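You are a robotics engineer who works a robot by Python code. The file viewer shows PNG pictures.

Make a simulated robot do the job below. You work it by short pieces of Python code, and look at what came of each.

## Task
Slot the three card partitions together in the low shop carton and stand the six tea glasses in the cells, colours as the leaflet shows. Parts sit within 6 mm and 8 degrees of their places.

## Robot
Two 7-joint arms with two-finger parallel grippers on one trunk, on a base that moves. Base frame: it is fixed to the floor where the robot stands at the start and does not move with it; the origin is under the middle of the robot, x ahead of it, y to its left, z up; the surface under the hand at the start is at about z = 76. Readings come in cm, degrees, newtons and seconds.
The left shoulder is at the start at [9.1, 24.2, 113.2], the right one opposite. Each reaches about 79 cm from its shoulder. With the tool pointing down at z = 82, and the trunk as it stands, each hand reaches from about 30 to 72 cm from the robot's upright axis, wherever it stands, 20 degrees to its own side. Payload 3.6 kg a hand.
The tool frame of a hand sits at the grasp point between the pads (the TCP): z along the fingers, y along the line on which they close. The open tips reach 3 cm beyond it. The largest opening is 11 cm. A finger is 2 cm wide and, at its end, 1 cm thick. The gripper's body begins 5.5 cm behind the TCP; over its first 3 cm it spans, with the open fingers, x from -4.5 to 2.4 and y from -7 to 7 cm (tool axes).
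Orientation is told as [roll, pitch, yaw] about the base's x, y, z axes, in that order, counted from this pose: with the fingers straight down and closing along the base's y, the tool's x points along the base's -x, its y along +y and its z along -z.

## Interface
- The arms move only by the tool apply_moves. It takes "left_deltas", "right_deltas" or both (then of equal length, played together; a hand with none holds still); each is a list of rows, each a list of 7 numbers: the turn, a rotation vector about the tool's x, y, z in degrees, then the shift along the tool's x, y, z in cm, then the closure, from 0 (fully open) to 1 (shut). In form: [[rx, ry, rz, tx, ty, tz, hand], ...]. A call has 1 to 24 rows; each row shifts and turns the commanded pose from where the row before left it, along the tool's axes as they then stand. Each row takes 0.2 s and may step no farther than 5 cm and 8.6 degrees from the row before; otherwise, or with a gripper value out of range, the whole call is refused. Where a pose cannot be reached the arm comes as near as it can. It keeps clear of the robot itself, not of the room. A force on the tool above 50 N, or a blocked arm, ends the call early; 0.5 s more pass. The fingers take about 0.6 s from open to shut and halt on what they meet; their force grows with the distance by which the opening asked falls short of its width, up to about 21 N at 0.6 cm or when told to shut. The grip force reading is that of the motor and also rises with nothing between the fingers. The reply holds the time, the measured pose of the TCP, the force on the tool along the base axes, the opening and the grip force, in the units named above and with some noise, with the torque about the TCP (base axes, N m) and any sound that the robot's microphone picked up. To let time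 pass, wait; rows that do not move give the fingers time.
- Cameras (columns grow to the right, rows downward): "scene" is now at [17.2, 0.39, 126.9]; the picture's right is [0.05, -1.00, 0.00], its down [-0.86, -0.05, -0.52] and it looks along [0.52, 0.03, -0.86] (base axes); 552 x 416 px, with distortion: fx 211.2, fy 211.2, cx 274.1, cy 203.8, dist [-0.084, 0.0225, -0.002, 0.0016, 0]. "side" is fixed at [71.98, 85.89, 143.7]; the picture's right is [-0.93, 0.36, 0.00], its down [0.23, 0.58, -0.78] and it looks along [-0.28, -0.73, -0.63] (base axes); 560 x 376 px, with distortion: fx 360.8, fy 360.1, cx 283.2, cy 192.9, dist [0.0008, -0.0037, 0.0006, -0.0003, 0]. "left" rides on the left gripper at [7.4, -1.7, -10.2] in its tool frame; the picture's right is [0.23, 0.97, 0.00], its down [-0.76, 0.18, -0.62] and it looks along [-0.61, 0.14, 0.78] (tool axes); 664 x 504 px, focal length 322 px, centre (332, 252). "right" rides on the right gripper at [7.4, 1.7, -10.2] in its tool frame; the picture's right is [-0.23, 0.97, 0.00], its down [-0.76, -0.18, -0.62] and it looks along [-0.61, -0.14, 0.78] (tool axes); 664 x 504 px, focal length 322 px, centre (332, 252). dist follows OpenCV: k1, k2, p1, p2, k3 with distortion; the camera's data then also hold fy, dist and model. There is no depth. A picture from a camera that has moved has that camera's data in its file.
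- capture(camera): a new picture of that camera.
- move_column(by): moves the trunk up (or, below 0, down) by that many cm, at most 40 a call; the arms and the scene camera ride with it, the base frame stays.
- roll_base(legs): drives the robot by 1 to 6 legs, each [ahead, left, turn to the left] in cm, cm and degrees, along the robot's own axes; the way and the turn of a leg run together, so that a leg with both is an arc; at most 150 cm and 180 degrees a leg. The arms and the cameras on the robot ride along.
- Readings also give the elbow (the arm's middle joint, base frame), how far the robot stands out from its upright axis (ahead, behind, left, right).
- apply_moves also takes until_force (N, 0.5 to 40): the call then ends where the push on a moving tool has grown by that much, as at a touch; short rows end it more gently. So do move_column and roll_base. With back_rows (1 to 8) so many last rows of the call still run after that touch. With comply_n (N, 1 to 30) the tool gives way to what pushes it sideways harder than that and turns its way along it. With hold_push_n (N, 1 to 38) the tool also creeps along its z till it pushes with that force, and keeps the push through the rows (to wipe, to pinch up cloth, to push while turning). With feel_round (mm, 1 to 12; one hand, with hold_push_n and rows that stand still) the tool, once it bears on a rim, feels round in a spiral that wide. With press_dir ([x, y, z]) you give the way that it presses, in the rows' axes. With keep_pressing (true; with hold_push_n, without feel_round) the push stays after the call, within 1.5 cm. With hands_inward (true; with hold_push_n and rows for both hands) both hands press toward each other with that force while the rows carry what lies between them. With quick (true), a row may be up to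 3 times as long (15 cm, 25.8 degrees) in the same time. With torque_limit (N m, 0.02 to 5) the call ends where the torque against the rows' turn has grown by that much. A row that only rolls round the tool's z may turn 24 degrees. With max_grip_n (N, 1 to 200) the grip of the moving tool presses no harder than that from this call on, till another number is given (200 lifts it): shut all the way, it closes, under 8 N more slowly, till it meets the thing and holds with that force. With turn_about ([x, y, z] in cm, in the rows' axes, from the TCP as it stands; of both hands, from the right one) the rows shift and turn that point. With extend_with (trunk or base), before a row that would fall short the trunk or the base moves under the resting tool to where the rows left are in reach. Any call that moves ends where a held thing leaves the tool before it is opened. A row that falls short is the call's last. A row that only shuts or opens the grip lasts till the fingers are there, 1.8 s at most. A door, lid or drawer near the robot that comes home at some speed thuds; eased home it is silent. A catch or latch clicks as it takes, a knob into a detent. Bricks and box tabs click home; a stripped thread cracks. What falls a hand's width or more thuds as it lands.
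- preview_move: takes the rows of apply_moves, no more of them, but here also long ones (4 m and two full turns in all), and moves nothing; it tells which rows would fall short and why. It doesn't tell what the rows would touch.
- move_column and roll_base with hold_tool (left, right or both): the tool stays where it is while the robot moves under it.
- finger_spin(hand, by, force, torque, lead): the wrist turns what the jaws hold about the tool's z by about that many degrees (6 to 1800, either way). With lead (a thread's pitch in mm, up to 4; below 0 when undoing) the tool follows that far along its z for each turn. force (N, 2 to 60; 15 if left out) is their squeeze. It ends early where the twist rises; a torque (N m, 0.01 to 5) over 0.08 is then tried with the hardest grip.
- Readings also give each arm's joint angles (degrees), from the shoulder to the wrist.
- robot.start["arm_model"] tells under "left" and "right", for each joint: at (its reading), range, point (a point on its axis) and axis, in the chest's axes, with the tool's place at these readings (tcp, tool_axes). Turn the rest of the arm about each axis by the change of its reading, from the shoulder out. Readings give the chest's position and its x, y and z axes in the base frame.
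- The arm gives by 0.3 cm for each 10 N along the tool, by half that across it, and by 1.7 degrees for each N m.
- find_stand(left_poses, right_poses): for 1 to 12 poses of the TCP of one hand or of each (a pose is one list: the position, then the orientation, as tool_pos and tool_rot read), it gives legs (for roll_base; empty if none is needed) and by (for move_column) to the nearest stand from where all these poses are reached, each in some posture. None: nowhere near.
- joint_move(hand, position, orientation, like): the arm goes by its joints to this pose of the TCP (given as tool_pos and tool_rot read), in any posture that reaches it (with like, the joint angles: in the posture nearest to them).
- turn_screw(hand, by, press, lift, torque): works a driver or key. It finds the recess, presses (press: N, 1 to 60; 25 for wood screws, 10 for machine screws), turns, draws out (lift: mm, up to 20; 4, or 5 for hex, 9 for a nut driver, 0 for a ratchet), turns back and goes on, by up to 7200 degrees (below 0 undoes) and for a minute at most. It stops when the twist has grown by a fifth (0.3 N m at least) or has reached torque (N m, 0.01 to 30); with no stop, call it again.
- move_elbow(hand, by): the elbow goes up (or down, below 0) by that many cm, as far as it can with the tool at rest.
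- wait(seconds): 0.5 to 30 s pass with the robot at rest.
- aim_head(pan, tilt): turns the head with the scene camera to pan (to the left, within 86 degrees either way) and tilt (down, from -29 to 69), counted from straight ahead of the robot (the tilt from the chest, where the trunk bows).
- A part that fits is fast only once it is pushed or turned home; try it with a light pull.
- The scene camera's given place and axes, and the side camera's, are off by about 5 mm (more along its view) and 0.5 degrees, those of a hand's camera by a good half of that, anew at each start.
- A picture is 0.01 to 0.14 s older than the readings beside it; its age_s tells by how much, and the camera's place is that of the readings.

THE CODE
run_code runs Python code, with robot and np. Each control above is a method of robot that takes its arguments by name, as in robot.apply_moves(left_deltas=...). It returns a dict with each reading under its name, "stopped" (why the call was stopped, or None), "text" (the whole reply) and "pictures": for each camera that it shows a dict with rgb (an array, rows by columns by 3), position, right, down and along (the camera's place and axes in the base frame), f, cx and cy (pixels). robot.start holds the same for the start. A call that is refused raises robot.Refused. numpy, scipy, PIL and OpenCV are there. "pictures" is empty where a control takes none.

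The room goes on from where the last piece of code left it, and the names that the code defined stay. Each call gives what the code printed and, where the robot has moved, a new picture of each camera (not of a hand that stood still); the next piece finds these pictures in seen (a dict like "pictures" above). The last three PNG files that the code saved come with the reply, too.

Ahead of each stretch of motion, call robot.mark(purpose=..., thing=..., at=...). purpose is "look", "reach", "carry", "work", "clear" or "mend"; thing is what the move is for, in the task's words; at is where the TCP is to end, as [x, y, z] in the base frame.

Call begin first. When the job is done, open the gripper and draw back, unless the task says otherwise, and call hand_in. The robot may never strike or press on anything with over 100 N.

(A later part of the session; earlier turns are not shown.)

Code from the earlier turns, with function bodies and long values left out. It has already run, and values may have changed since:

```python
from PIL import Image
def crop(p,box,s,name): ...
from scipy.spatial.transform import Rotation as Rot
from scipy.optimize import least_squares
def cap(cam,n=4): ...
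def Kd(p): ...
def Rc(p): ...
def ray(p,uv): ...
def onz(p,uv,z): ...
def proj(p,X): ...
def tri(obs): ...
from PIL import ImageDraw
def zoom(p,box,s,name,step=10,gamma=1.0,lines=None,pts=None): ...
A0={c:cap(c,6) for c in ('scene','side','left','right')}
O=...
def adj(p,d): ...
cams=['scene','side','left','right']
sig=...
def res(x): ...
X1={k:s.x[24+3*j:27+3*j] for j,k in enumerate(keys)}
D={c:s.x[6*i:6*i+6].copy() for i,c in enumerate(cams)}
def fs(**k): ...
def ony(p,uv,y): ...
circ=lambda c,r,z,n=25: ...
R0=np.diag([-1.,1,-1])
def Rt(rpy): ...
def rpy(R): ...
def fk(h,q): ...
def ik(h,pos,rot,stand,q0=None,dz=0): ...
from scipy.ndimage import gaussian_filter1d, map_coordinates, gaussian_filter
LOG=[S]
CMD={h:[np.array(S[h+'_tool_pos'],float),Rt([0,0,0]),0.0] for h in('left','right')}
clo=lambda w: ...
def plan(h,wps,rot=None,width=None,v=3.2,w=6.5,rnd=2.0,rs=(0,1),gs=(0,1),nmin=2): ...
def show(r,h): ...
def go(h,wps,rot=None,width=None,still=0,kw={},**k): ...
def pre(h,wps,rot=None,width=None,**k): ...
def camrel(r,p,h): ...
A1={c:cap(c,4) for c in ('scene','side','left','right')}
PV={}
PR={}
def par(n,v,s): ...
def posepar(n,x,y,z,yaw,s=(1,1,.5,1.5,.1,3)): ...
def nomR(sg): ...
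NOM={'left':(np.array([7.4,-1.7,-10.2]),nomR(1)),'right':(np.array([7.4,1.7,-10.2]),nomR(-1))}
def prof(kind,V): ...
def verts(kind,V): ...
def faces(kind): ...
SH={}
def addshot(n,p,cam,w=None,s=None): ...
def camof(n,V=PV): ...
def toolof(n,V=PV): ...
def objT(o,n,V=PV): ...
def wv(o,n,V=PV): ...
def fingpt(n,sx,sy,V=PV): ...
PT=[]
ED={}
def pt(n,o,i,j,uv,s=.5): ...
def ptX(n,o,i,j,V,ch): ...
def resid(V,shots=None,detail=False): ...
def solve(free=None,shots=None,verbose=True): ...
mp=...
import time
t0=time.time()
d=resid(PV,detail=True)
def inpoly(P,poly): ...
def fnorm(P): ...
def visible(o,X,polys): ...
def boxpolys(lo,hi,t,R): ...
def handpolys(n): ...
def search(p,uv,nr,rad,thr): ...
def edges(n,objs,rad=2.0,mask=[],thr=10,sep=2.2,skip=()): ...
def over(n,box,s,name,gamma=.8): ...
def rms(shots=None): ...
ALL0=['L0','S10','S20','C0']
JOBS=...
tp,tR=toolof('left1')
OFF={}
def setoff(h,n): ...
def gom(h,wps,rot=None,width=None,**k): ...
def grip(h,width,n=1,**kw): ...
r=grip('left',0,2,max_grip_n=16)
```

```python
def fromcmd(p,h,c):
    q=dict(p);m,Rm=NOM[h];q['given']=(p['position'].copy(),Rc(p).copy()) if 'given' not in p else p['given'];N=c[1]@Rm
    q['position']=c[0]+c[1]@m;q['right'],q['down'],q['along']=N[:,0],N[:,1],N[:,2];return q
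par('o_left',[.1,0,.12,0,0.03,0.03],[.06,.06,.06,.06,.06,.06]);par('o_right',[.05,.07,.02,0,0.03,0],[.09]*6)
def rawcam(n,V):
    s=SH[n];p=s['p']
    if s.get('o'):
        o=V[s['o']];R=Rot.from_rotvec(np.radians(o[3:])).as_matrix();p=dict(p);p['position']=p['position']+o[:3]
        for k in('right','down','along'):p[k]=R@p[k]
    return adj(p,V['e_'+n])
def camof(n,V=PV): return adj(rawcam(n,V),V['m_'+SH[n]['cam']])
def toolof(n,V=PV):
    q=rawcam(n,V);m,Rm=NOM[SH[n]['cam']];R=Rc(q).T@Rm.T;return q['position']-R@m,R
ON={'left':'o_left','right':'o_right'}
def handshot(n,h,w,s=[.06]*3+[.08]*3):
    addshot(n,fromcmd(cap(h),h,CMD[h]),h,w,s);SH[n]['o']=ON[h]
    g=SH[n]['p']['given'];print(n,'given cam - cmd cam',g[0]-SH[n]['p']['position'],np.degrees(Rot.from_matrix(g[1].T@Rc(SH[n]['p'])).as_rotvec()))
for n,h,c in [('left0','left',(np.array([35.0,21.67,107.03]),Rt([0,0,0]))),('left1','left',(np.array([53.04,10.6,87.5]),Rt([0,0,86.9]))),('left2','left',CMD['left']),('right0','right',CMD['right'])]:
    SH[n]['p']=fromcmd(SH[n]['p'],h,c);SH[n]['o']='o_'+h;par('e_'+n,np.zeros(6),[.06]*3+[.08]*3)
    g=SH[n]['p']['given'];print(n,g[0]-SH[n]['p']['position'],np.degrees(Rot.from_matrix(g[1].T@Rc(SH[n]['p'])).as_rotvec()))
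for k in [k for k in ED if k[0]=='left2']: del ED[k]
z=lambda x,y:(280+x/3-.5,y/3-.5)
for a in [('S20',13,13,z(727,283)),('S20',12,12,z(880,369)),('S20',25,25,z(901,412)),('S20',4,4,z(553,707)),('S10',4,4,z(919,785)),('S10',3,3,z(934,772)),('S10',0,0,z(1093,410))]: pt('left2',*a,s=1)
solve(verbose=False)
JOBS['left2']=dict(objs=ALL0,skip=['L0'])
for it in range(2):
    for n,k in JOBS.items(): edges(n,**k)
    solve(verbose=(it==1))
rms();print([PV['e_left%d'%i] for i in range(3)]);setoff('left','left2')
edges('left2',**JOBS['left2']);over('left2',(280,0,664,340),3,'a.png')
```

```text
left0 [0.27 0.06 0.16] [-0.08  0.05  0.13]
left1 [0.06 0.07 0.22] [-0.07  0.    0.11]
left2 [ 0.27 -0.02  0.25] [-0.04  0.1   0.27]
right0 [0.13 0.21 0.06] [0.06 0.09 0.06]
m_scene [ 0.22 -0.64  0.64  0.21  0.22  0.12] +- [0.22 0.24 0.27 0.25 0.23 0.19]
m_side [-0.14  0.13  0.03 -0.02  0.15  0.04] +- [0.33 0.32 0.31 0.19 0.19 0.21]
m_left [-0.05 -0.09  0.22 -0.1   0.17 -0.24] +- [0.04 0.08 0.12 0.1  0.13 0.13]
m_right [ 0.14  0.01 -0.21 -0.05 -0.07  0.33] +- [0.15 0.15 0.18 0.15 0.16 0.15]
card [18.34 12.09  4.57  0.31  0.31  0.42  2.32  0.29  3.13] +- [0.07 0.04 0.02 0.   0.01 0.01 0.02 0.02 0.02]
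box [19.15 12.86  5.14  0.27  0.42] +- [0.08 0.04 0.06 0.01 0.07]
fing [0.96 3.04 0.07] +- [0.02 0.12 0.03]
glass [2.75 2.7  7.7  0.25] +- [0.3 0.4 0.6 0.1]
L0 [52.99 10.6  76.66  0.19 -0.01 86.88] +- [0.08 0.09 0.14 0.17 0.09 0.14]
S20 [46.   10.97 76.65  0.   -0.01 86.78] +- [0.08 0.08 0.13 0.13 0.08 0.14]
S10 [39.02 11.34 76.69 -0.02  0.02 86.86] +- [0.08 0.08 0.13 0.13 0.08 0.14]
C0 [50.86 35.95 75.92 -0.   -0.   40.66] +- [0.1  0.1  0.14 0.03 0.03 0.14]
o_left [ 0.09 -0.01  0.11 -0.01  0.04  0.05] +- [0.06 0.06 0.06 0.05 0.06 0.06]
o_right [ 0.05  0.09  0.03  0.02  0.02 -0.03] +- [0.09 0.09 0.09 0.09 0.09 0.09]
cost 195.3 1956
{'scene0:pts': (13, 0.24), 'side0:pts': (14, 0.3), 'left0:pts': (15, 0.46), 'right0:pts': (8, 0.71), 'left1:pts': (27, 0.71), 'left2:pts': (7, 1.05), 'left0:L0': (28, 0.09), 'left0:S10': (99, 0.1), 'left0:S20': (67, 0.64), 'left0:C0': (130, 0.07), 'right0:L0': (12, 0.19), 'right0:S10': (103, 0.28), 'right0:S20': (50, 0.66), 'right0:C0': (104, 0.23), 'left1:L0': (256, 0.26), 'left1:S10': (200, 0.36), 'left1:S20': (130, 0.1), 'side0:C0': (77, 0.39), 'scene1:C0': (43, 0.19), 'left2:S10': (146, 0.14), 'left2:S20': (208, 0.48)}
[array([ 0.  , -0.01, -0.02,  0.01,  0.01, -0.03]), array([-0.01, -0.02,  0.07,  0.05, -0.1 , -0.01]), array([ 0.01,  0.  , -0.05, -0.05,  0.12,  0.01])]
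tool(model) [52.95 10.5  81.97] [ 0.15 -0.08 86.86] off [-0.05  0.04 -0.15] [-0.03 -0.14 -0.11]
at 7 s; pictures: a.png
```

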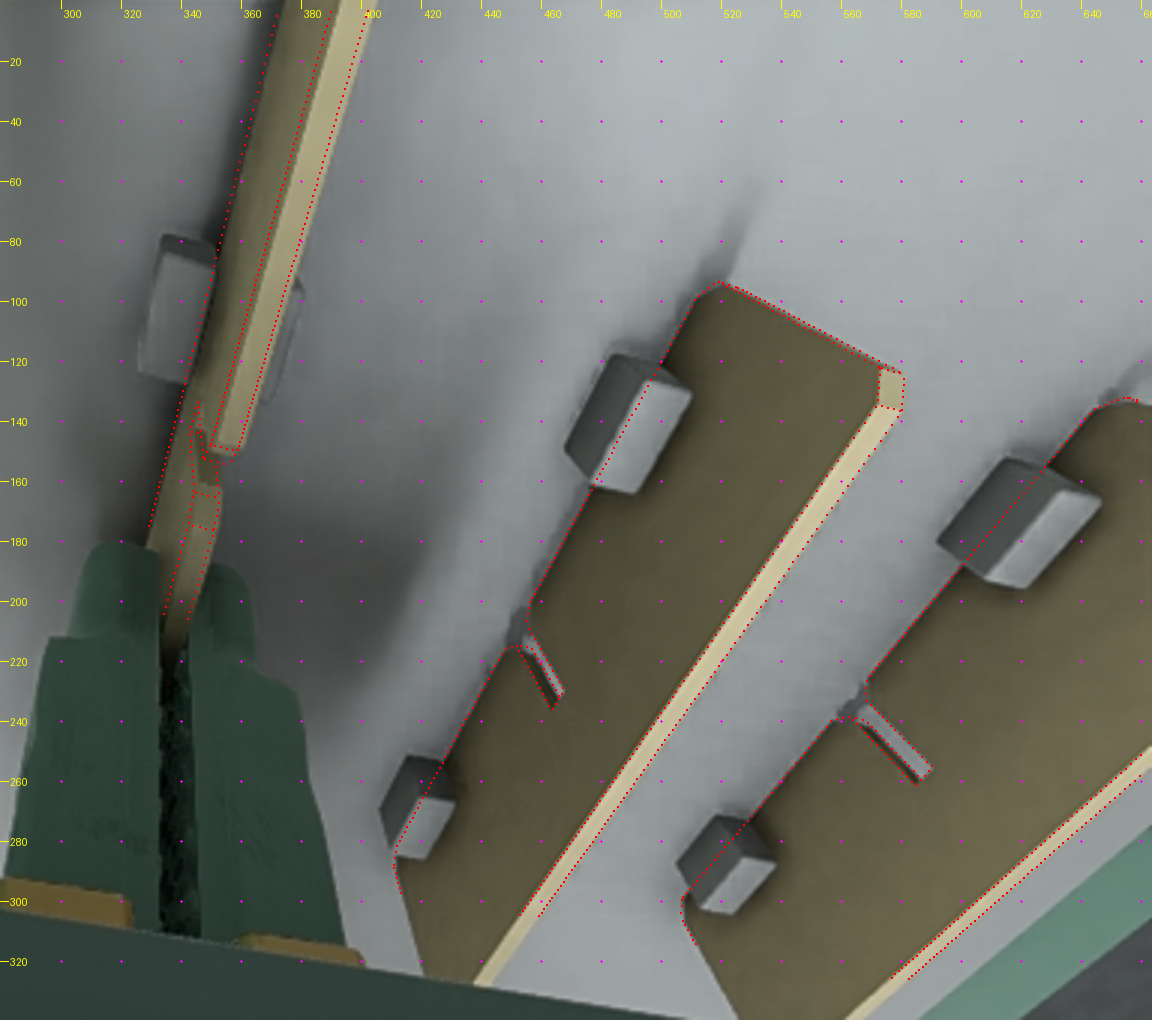

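```python
def inhand(name,src,n):
    tp,tR=toolof(n);tR=tR@R0;t,R=objT(src,n);x=tR.T@(t-tp);e=Rot.from_matrix(tR.T@R).as_euler('xyz',degrees=True);print('at grasp',x,e)
    par(name,[x[0],0,x[2],0,e[1],0],[.05,.02,.05,.15,.3,.15])
inhand('Lh','L0','left2')
OFF['left']=(-PV['o_left'][:3],np.eye(3))
robot.mark(purpose='carry',thing='long card partition',at=[50.75,35.9,81.6])
r=gom('left',[[52.98,10.52,89.3],[51,33,90],[50.78,35.88,87.8]],[0,0,40.65],rs=(.15,.92),rnd=1.5,v=3.2)
handshot('left3','left',r['left_width']);addshot('scene3',cap('scene'),'scene',s=[.1]*6)
JOBS['left3']=dict(objs=['Lh','C0'])
edges('left3',**JOBS['left3']);over('left3',(130,0,560,340),3,'a.png')
```

```text
at grasp [ 0.09 -0.05 -5.31] [0.04 0.07 0.02]
14 rows; cmd [50.69 35.89 87.69] [ 0.    0.   40.65]
t 10.1 stopped: None | pos [50.48, 35.68, 87.78] rot [-0.2, 0.2, 41.1] F [0.2, -0.1, -0.4] M [-0.05, -0.01, 0.0] w 0.23 gf 18.7 q [90.7, 62.5, -87.5, 98.8, -127.0, 100.9, -133.8] elbow [25.76, 50.57, 110.16] chest [7.19, -0.07, 113.54]
    ["left joints allow a turn about the tool's z of: [40.0, -330.0]"]
left3 given cam - cmd cam [ 0.12 -0.17  0.19] [-0.09  0.07  0.4 ]
at 10 s; pictures: scene, left, side, a.png
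```

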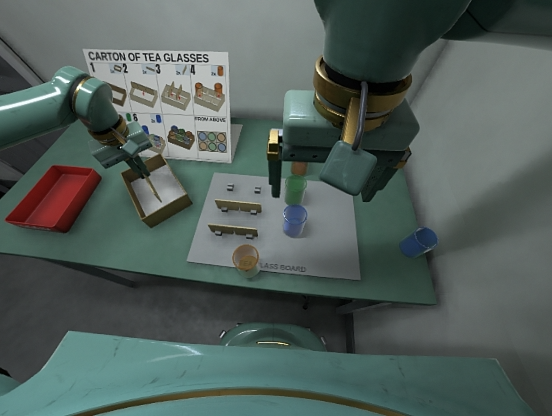

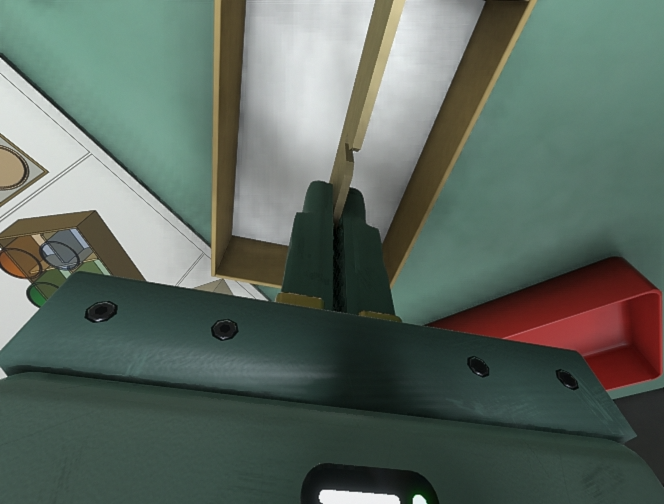

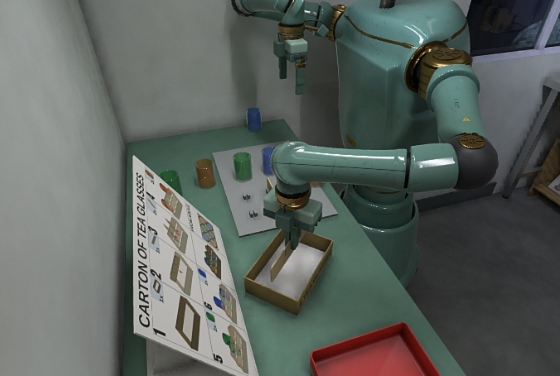

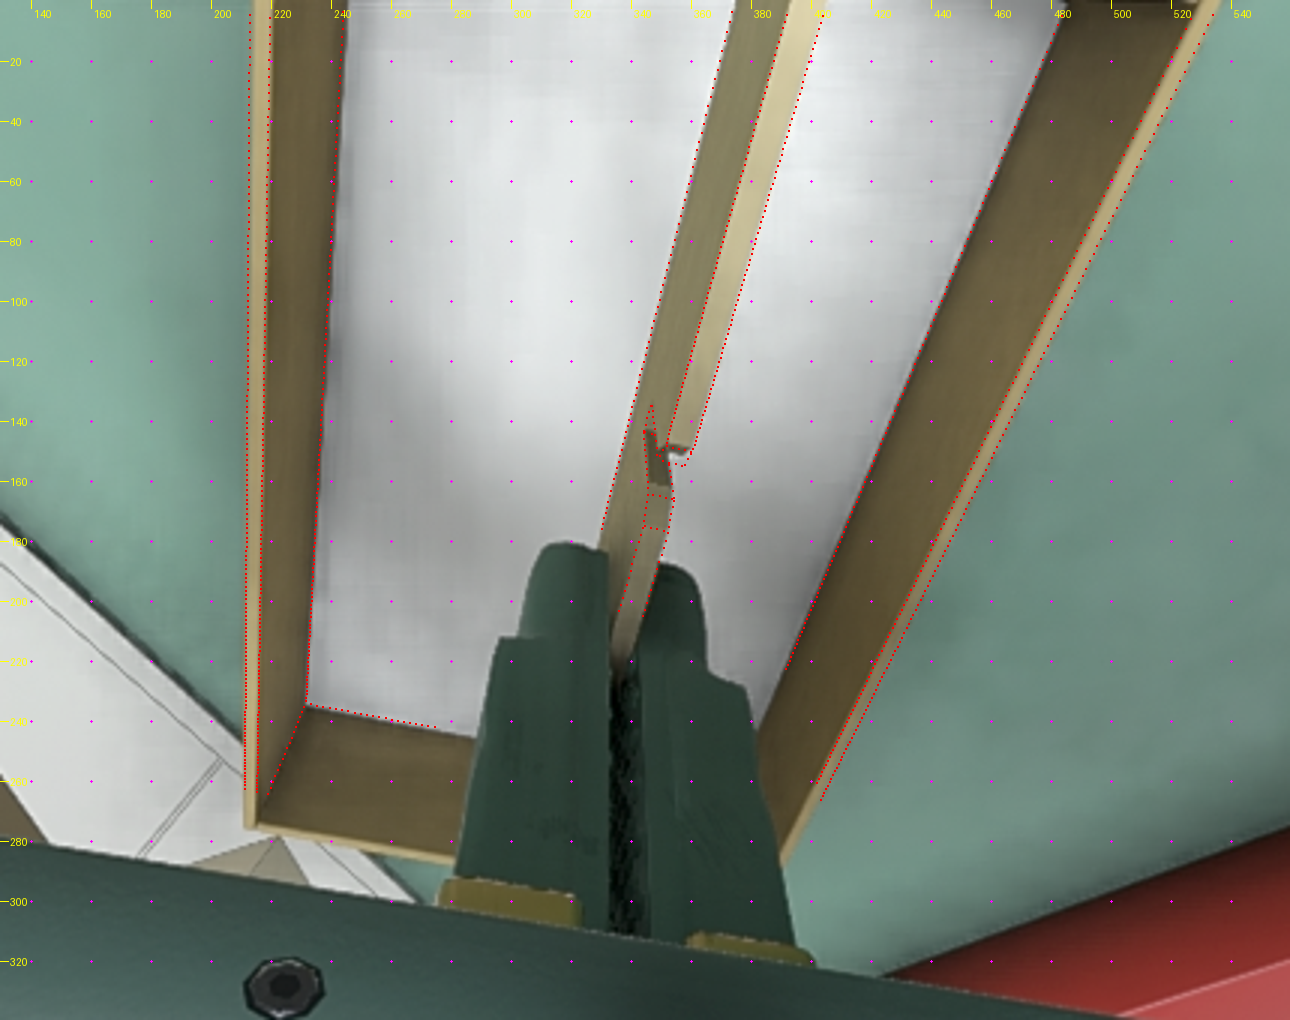

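```python
def handpolys(n):
    if SH[n]['cam'] not in NOM: return []
    t,R=toolof(n);w=SH[n]['w']/2;c=camof(n)
    b=[(0,345),(76,267),(581,346),(664,450),(664,504),(0,504)] if SH[n]['cam']=='left' else [(0,460),(82,333),(590,250),(664,320),(664,504),(0,504)]
    body=np.array([c['position']+ray(c,q)*3/(ray(c,q)@c['along']) for q in b])
    return boxpolys([-1.2,w-.08,0],[1.2,w+1.4,3.25],t,R)+boxpolys([-1.2,-w-1.4,0],[1.2,-w+.08,3.25],t,R)+boxpolys([-1.3,w-.08,-6],[1.3,w+1.8,.8],t,R)+boxpolys([-1.3,-w-1.8,-6],[1.3,-w+.08,.8],t,R)+[body]
def rel(a,b,n):
    ta,Ra=objT(a,n);tb,Rb=objT(b,n);x=Rb.T@(ta-tb);e=Rot.from_matrix(Rb.T@Ra).as_euler('xyz',degrees=True);print(a,'in',b,x,e);return x,e
for it in range(2):
    for n,k in JOBS.items(): edges(n,**k)
    solve(verbose=(it==1))
rms(['left3']);print([PV['e_left%d'%i] for i in range(4)]);setoff('left','left3');rel('Lh','C0','left3')
addshot('side3',cap('side'),'side');SH['side3']['hand']='left3';SH['scene3']['hand']='left3'
edges('side3',['Lh','C0'],skip=['Lh','C0']);over('side3',(230,200,345,325),8,'a.png')
edges('scene3',['Lh','C0'],skip=['Lh','C0']);over('scene3',(110,130,210,235),9,'b.png')
```

```text
m_scene [ 0.21 -0.66  0.49  0.2   0.3   0.14] +- [0.22 0.24 0.26 0.24 0.22 0.17]
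m_side [-0.27  0.19 -0.23  0.02  0.21  0.09] +- [0.31 0.31 0.25 0.19 0.18 0.2 ]
m_left [-0.03 -0.03  0.1  -0.04  0.11 -0.33] +- [0.03 0.05 0.1  0.08 0.09 0.09]
m_right [ 0.17  0.06 -0.34 -0.06 -0.17  0.29] +- [0.14 0.14 0.17 0.15 0.14 0.14]
card [18.37 12.11  4.59  0.31  0.31  0.42  2.33  0.3   3.15] +- [0.07 0.03 0.02 0.   0.01 0.01 0.02 0.01 0.02]
box [19.25 12.88  5.18  0.27  0.36] +- [0.05 0.03 0.04 0.01 0.05]
fing [0.97 3.01 0.1 ] +- [0.02 0.09 0.03]
glass [2.75 2.7  7.7  0.25] +- [0.3 0.4 0.6 0.1]
L0 [53.01 10.57 76.7   0.04 -0.01 86.9 ] +- [0.07 0.08 0.11 0.15 0.09 0.1 ]
S20 [46.01 10.93 76.7  -0.11 -0.01 86.79] +- [0.07 0.08 0.11 0.11 0.08 0.11]
S10 [39.01 11.3  76.73 -0.06  0.04 86.86] +- [0.07 0.08 0.11 0.12 0.07 0.11]
C0 [50.91 35.97 75.91  0.01 -0.01 40.56] +- [0.08 0.08 0.11 0.03 0.03 0.1 ]
o_left [ 0.08 -0.01  0.1  -0.01  0.03  0.06] +- [0.06 0.06 0.06 0.05 0.05 0.06]
o_right [ 0.05  0.09  0.04  0.    0.02 -0.04] +- [0.09 0.09 0.09 0.09 0.09 0.09]
Lh [ 0.08  0.01 -5.32 -0.01  0.04  0.  ] +- [0.04 0.01 0.05 0.1  0.26 0.1 ]
cost 207.2 2853
{'left3:Lh': (184, 0.14), 'left3:C0': (606, 0.21)}
[array([ 0.02, -0.01, -0.  , -0.03,  0.01,  0.04]), array([-0.01, -0.02,  0.07,  0.03, -0.12,  0.  ]), array([-0.01, -0.01, -0.05, -0.05,  0.11,  0.02]), array([ 0.01, -0.01, -0.03,  0.07,  0.03, -0.11])]
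tool(model) [50.73 35.85 87.79] [-0.05  0.09 40.81] off [-0.03  0.03 -0.1 ] [ 0.1  -0.04 -0.16]
Lh in C0 [-0.14  0.04  6.56] [-0.06  0.13  0.25]
at 10 s; pictures: a.png, b.png
```

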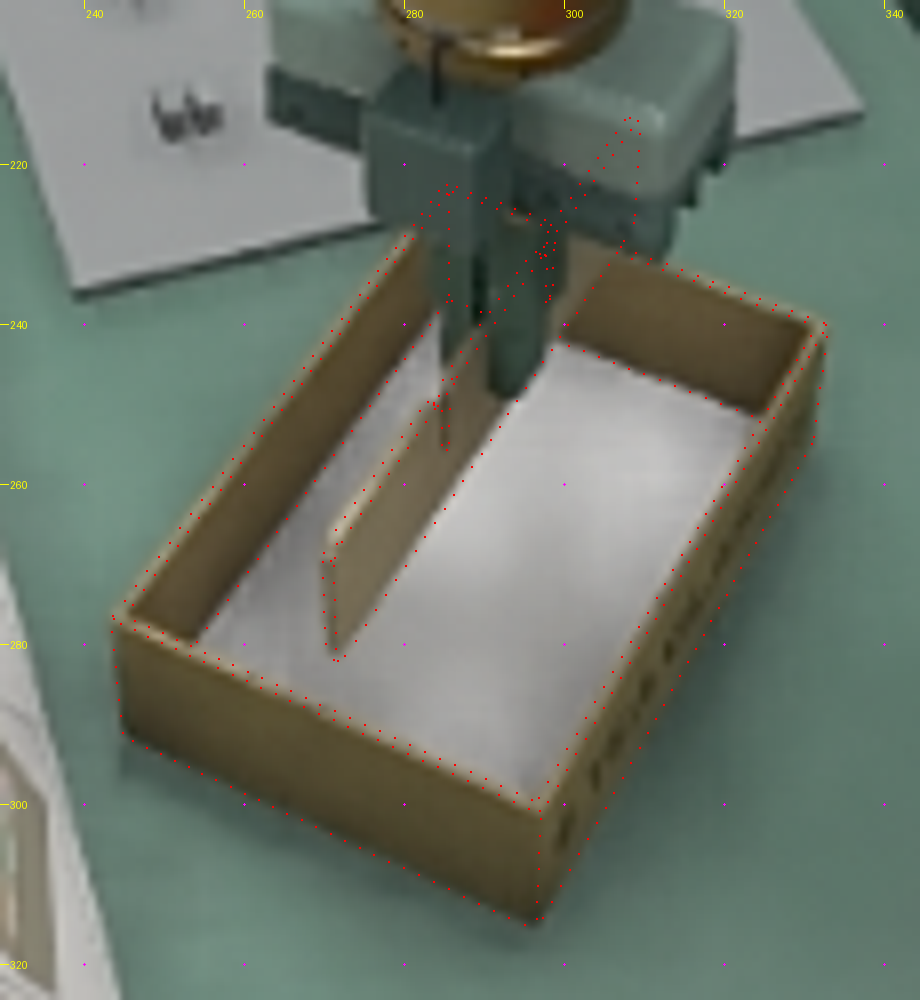

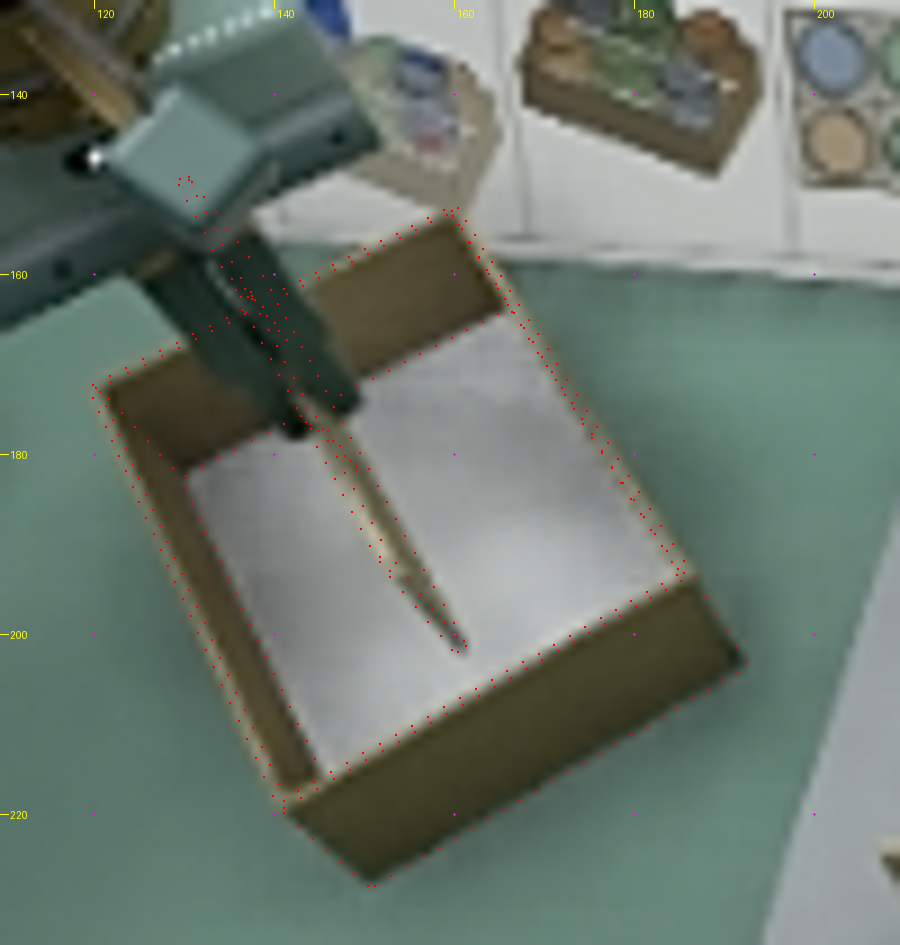

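```python
def tooltarget(held,n,ref,xyz,yaw,level=True):
    ta,Ra=objT(held,n);tb,Rb=objT(ref,n);tp,tR=toolof(n)
    tg=tb+Rb@np.array(xyz,float);Rg=Rot.from_euler('z',Rot.from_matrix(Rb).as_euler('xyz',degrees=True)[2]+yaw,degrees=True).as_matrix()
    dR=Rg@Ra.T
    if not level: dR=Rot.from_rotvec(Rot.from_matrix(dR).as_rotvec()*[0,0,1]).as_matrix()
    return tg+dR@(tp-ta),dR@tR
tg,Rg=tooltarget('Lh','left3','C0',[0,0,.36-.08],0,level=False);print(tg,rpy(Rg))
robot.mark(purpose='carry',thing='long card partition',at=list(tg))
r=gom('left',[[tg[0],tg[1],86.9],tg],Rg,v=.6,rnd=.2,still=3,kw=dict(until_force=4))
handshot('left4','left',r['left_width'])
JOBS['left4']=dict(objs=['Lh','C0'],skip=['Lh'])
edges('left4',**JOBS['left4']);over('left4',(130,0,600,340),3,'a.png')
```

```text
[50.86 35.92 81.51] [-0.05  0.09 40.56]
17 rows; cmd [50.82 35.95 81.41] [ 0.   0.  40.4]
t 13.8 stopped: stopped in row 15 (left hand): the force on the tool changed by as much as was asked; the commanded pose now lies on the row's line, as far along as the tool got | pos [50.81, 35.89, 81.59] rot [-0.1, 0.2, 40.6] F [-0.2, -0.2, -0.4] M [0.01, 0.02, 0.0] w 0.23 gf 18.4 q [83.2, 60.0, -88.0, 94.4, -127.4, 91.9, -131.4] elbow [26.2, 49.76, 107.7] chest [7.18, -0.08, 113.54]
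    ["left joints allow a turn about the tool's z of: [40.0, -320.0]", "stopped in row 15 (left hand): the force on the tool changed by as much as was asked; the commanded pose now lies on the row's line, as far along as the tool got"]
left4 given cam - cmd cam [ 0.12 -0.18  0.34] [-0.14  0.09  0.2 ]
at 14 s; pictures: scene, left, side, a.png
```

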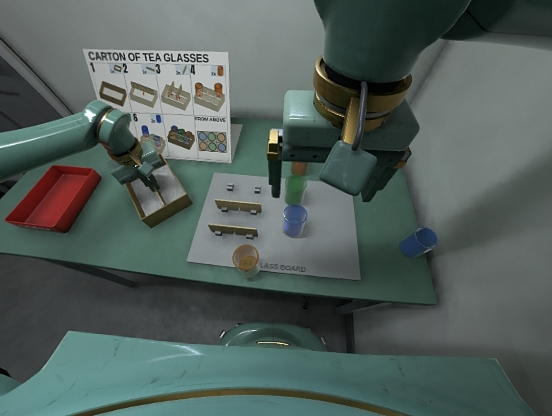

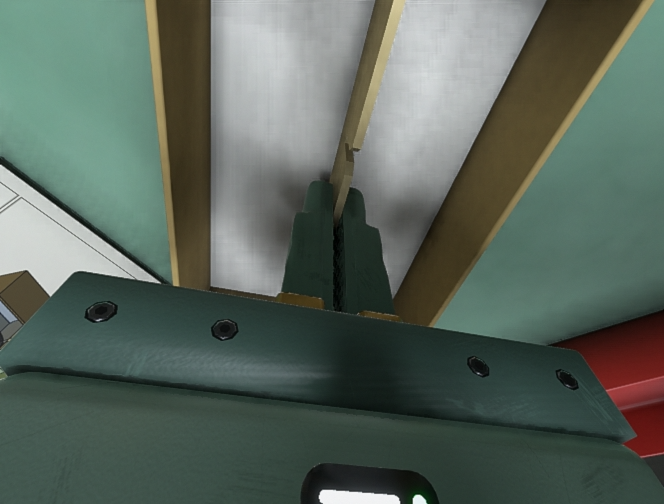

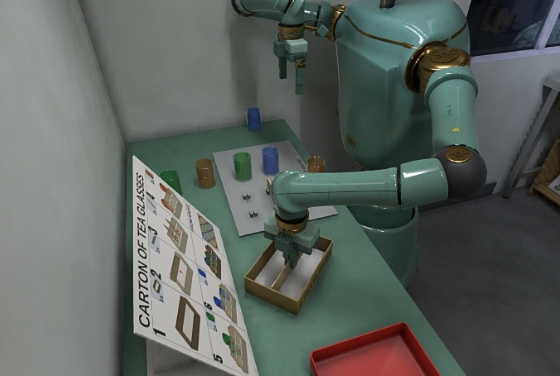

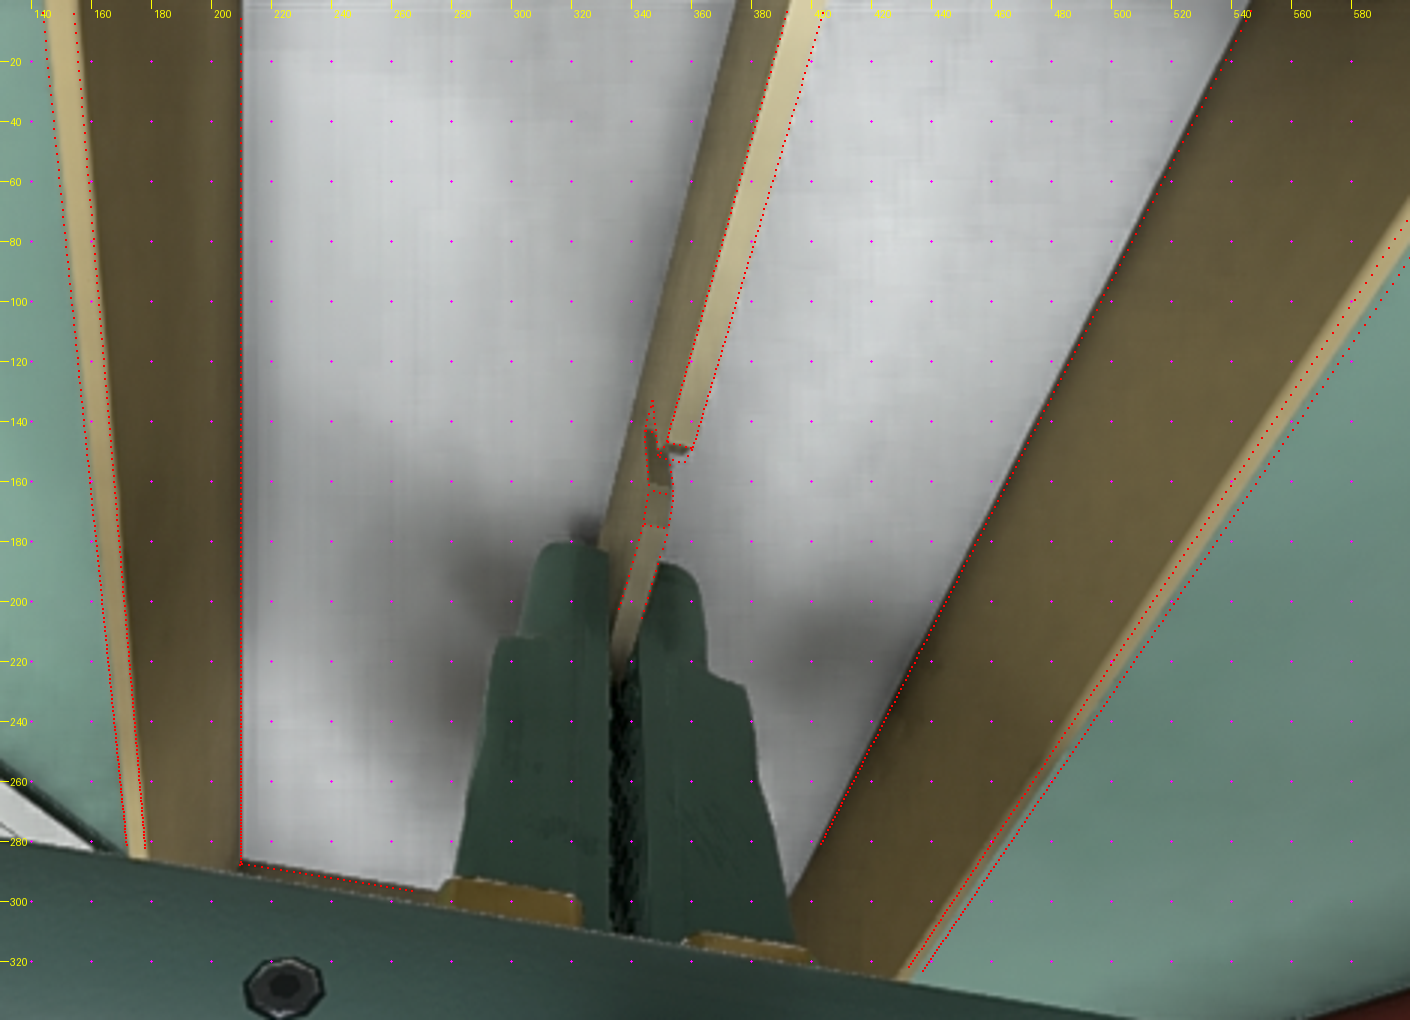

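```python
NO=[0]
def newoff(h,dz,s=(.03,.03,.1)):
    CMD[h][0]=CMD[h][0]+[0,0,dz];NO[0]+=1;n='o_%s%d'%(h,NO[0]);par(n,PV[ON[h]],list(s)+[.03]*3);ON[h]=n
newoff('left',.08)
SH['left4']['p']=fromcmd(SH['left4']['p'],'left',CMD['left']);SH['left4']['o']=ON['left']
for it in range(2):
    edges('left4',**JOBS['left4']);solve(verbose=['C0','box','card','m_left',ON['left'],'e_left4'] if it else False)
rms(['left4']);rel('Lh','C0','left4')
OFF['left']=(-PV[ON['left']][:3],Rot.from_euler('z',-.1,degrees=True).as_matrix())
robot.mark(purpose='clear',thing='long card partition',at=[50.85,35.92,86.5])
ws=[.2,.45,.8,1.3,1.8]
r=robot.apply_moves(left_deltas=[[0]*6+[clo(w)] for w in ws]);CMD['left'][2]=clo(1.8);show(r,'left')
def grasp_short(o,off=2.2):
    x=PV[o];a=np.radians(x[5]);return np.array([x[0]+off*np.cos(a),x[1]+off*np.sin(a),x[2]+5.3]),x[5]
g,ya=grasp_short('S20');here=CMD['left'][0]-OFF['left'][0]
robot.mark(purpose='reach',thing='first short card partition',at=list(g))
r=gom('left',[[here[0],here[1],88.2],[g[0],g[1],88.6],g],[0,0,ya],2.2,rs=(.16,.82),gs=(.2,.5),rnd=1.2,v=2.8)
handshot('left5','left',r['left_width'])
JOBS['left5']=dict(objs=['S20','S10'])
edges('left5',**JOBS['left5']);over('left5',(250,0,664,340),3,'a.png')
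```

```text
m_left [-0.02 -0.02  0.11  0.02  0.08 -0.35] +- [0.03 0.05 0.1  0.07 0.08 0.08]
card [18.36 12.11  4.59  0.31  0.31  0.42  2.33  0.3   3.15] +- [0.06 0.03 0.02 0.   0.01 0.01 0.02 0.01 0.02]
box [19.24 12.89  5.18  0.27  0.35] +- [0.05 0.03 0.04 0.   0.04]
C0 [50.9  35.95 75.89  0.01 -0.01 40.56] +- [0.06 0.06 0.11 0.03 0.03 0.1 ]
e_left4 [ 0.01  0.02  0.    0.04 -0.02 -0.01] +- [0.05 0.05 0.05 0.06 0.06 0.06]
o_left1 [ 0.08 -0.    0.12 -0.02  0.03  0.06] +- [0.03 0.03 0.07 0.03 0.03 0.03]
cost 218.7 3521
{'left4:C0': (650, 0.25)}
Lh in C0 [0.08 0.02 0.4 ] [-0.07  0.12 -0.11]
t 15.0 stopped: None | pos [50.81, 35.92, 81.56] rot [0.0, 0.3, 40.6] F [0.4, 0.5, -0.6] M [0.01, 0.0, 0.0] w 1.79 gf 0.0 q [83.2, 60.0, -88.1, 94.3, -127.3, 92.0, -131.6] elbow [26.2, 49.76, 107.7] chest [7.19, -0.07, 113.54]
    ['left_mean force: [0.27, 0.2, -0.02]', 'right_mean force: [-0.18, -0.19, 0.03]', "left joints allow a turn about the tool's z of: [40.0, -320.0]"]
17 rows; cmd [46.04 13.11 81.86] [ 0.    0.   86.68]
t 18.8 stopped: None | pos [46.06, 12.95, 81.95] rot [0.1, 0.1, 86.7] F [1.0, 0.5, 0.9] M [-0.01, -0.03, 0.01] w 2.06 gf 0.1 q [77.7, 34.3, -83.1, 106.8, -144.9, 108.1, -56.3] elbow [34.15, 39.31, 102.52] chest [7.18, -0.09, 113.55]
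    ["left joints allow a turn about the tool's z of: [130.0, -240.0]"]
left5 given cam - cmd cam [ 0.19 -0.1   0.34] [-0.25  0.21  0.21]
at 19 s; pictures: scene, left, side, a.png
```

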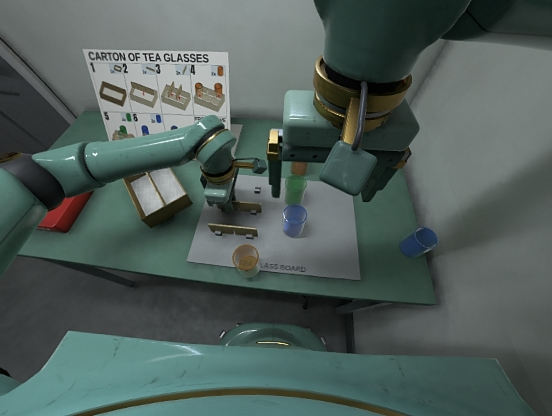

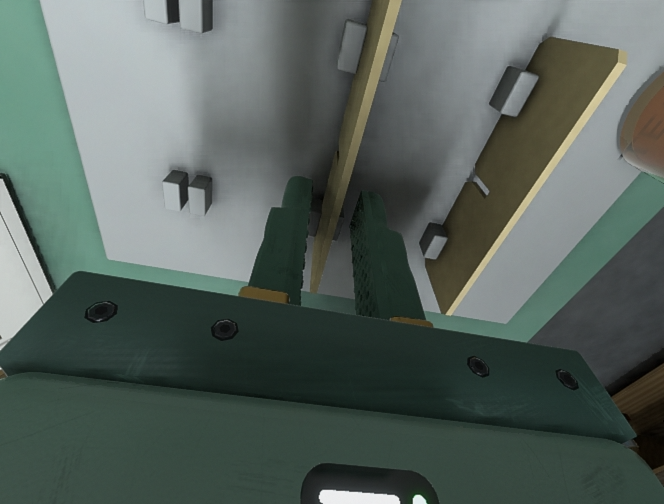

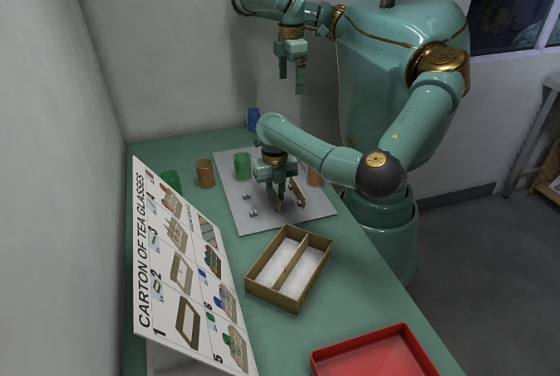

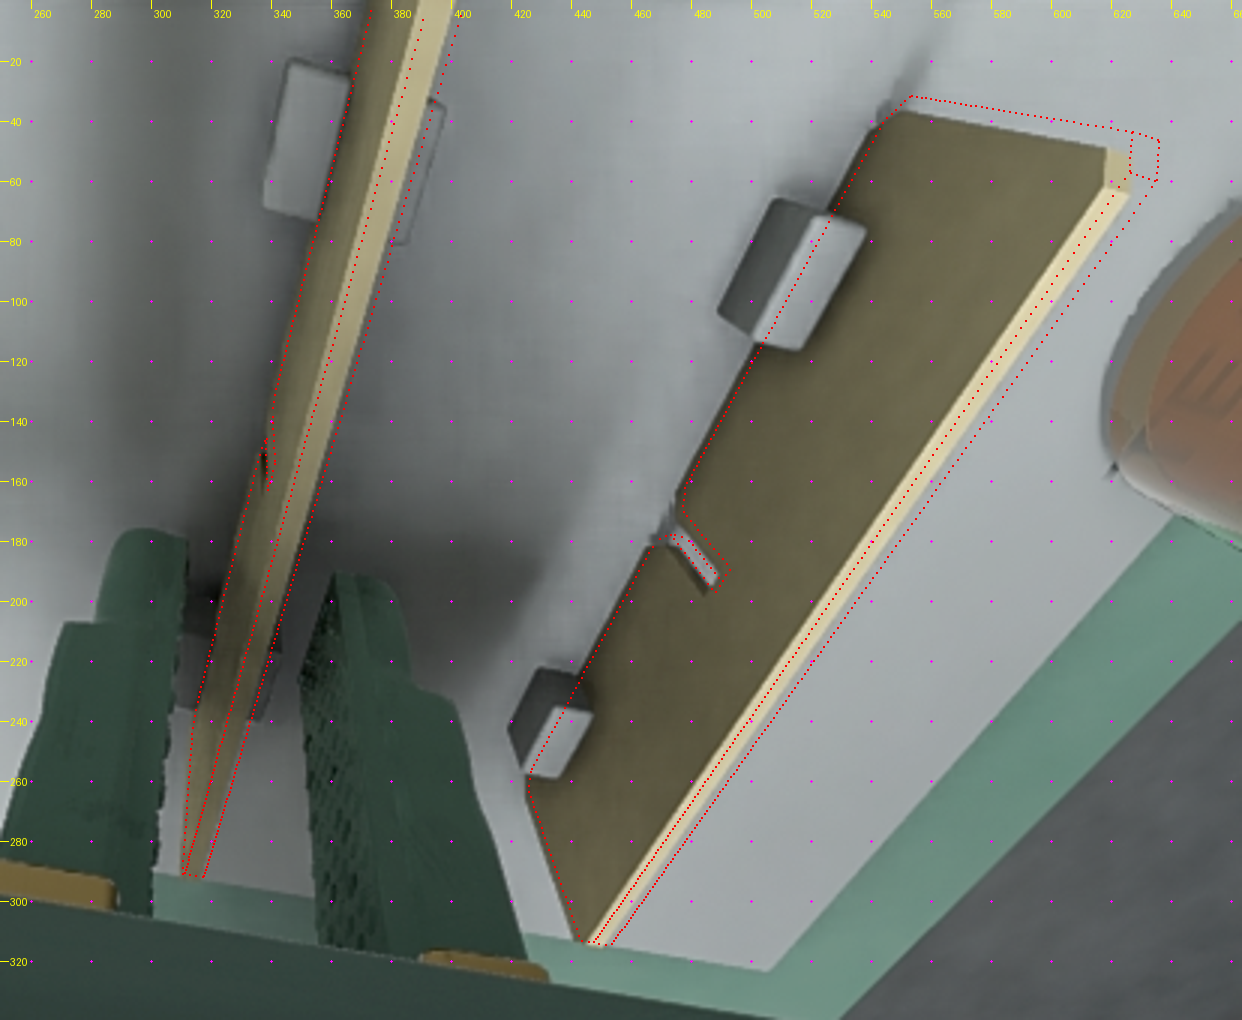

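```python
def samples(n,objs,use):
    c=camof(n);o=c['position'];polys=handpolys(n);Xs=[];Ns=[];H,Wd=c['rgb'].shape[:2]
    for ob in objs:
        W=wv(ob,n);polys+=[W[f] for f in faces(ob[0])]
    ws=[]
    for ob in use:
        W=wv(ob,n);es=set()
        for f in faces(ob[0]):
            if fnorm(W[f])@(o-W[f[0]])>0: es|={tuple(sorted(e)) for e in zip(f,f[1:]+f[:1])}
        for i,j in es:
            if min((W[[i,j]]-o)@c['along'])<1: continue
            a,b=proj(c,W[[i,j]]);m=int(min(max(np.linalg.norm(a-b)/2,2),40));t=(np.arange(m)+.5)/m;X=W[i]*(1-t[:,None])+W[j]*t[:,None]
            uv=proj(c,X);tg=proj(c,X+(W[j]-W[i])*1e-3)-uv;tg/=np.linalg.norm(tg,axis=1)[:,None]
            v=visible(o,X,polys)&(uv[:,0]>8)&(uv[:,0]<Wd-9)&(uv[:,1]>8)&(uv[:,1]<H-9);Xs.append(X[v]);Ns.append(np.c_[tg[:,1],-tg[:,0]][v])
    return np.vstack(Xs),np.vstack(Ns)
def coarse_pts(c,X,N,R=.4,st=.05,Rz=None):
    im=c['rgb'].astype(float);gx=gaussian_filter(im,(1,1,0),order=(0,1,0));gy=gaussian_filter(im,(1,1,0),order=(1,0,0))
    a=np.arange(-R,R+1e-6,st);az=a if Rz is None else np.arange(-Rz,Rz+1e-6,st);T=np.stack(np.meshgrid(a,a,az),-1).reshape(-1,3);sc=[]
    for k in range(0,len(T),1000):
        Y=(X[None]+T[k:k+1000,None]-c['position'])@Rc(c).T;u=np.clip(np.rint(Y[...,0]/Y[...,2]*c['f']+c['cx']).astype(int),0,im.shape[1]-1);v=np.clip(np.rint(Y[...,1]/Y[...,2]*c['f']+c['cy']).astype(int),0,im.shape[0]-1)
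        g=np.linalg.norm(gx[v,u]*N[None,:,0,None]+gy[v,u]*N[None,:,1,None],axis=-1);sc.append((g**.7).mean(1))
    sc=np.concatenate(sc);return T[np.argmax(sc)]
def coarse(n,objs,use=None,R=.4):
    X,N=samples(n,objs,use or objs);c=camof(n);t=coarse_pts(c,X,N,R);PV['e_'+n][:3]-=Rc(c)@t;print('coarse: hand off by',-t)
for n in SH:
    if SH[n]['cam'] in NOM: PR['e_'+n]=(np.zeros(6),np.array([.1]*3+[.12]*3))
handshot.__defaults__=([.1]*3+[.12]*3,)
del SH['left5'],JOBS['left5']
for k in [k for k in ED if k[0]=='left5']: del ED[k]
r=grip('left',0,2)
handshot('left5','left',r['left_width']);JOBS['left5']=dict(objs=['S20','S10'],skip=['S20'])
coarse('left5',['S20','S10'],['S10'])
x=PV['C0'];par('L1',[x[0]+.05,x[1]+.06,x[2]+.35,0,0,x[5]-.1],[.15,.15,.15,.2,.05,.5])
addshot('side5',cap('side'),'side');JOBS['side5']=dict(objs=['C0','L1'])
for it in range(2):
    for n in('left5','side5'): edges(n,**JOBS[n])
    solve(verbose=['C0','L1','S20','S10','box','card','m_left',ON['left'],'e_left5'] if it else False)
rms(['left5','side5']);setoff('left','left5');inhand('S2h','S20','left5');rel('L1','C0','left5')
edges('left5',**JOBS['left5']);over('left5',(250,0,664,340),3,'a.png')
```

```text
t 20.0 stopped: None | pos [46.04, 12.95, 81.96] rot [0.0, 0.2, 86.9] F [0.7, -0.4, -0.5] M [0.04, -0.07, 0.05] w 0.22 gf 20.6 q [77.8, 34.4, -83.2, 107.0, -144.9, 108.2, -56.2] elbow [34.15, 39.31, 102.52] chest [7.2, -0.09, 113.55]
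    ['left_mean force: [0.27, 0.1, -0.06]', 'right_mean force: [-0.07, -0.01, 0.0]', "left joints allow a turn about the tool's z of: [130.0, -240.0]"]
left5 given cam - cmd cam [ 0.17 -0.09  0.35] [-0.24  0.18  0.3 ]
coarse: hand off by [-0.05 -0.15  0.1 ]
m_left [-0.03 -0.02  0.12  0.01  0.11 -0.33] +- [0.03 0.05 0.1  0.08 0.09 0.09]
card [18.34 12.09  4.59  0.31  0.3   0.42  2.33  0.3   3.15] +- [0.07 0.03 0.02 0.   0.01 0.01 0.02 0.01 0.02]
box [19.22 12.88  5.19  0.27  0.36] +- [0.06 0.04 0.04 0.   0.04]
S20 [46.02 10.96 76.67 -0.16 -0.02 86.78] +- [0.06 0.07 0.1  0.12 0.08 0.12]
S10 [39.03 11.33 76.7  -0.13  0.03 86.84] +- [0.06 0.07 0.1  0.12 0.07 0.11]
C0 [50.91 35.97 75.9   0.01 -0.01 40.59] +- [0.06 0.07 0.1  0.03 0.03 0.11]
o_left1 [ 0.08 -0.01  0.14 -0.02  0.03  0.06] +- [0.03 0.03 0.07 0.03 0.03 0.03]
e_left5 [ 0.03 -0.04 -0.08  0.03  0.1   0.08] +- [0.06 0.06 0.06 0.09 0.1  0.08]
L1 [50.97 36.   76.24  0.   -0.   40.47] +- [0.1  0.12 0.13 0.2  0.05 0.34]
cost 278.7 3960
{'left5:S10': (336, 0.49), 'side5:C0': (67, 0.59), 'side5:L1': (18, 0.05)}
tool(model) [46.08 13.   82.03] [ 0.15  0.08 86.75] off [-0.03  0.11 -0.17] [ 0.07 -0.16 -0.06]
at grasp [-2.04 -0.07 -5.36] [-0.31 -0.1   0.03]
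L1 in C0 [ 0.07 -0.01  0.34] [-0.    0.01 -0.12]
at 20 s; pictures: scene, left, side, a.png
```

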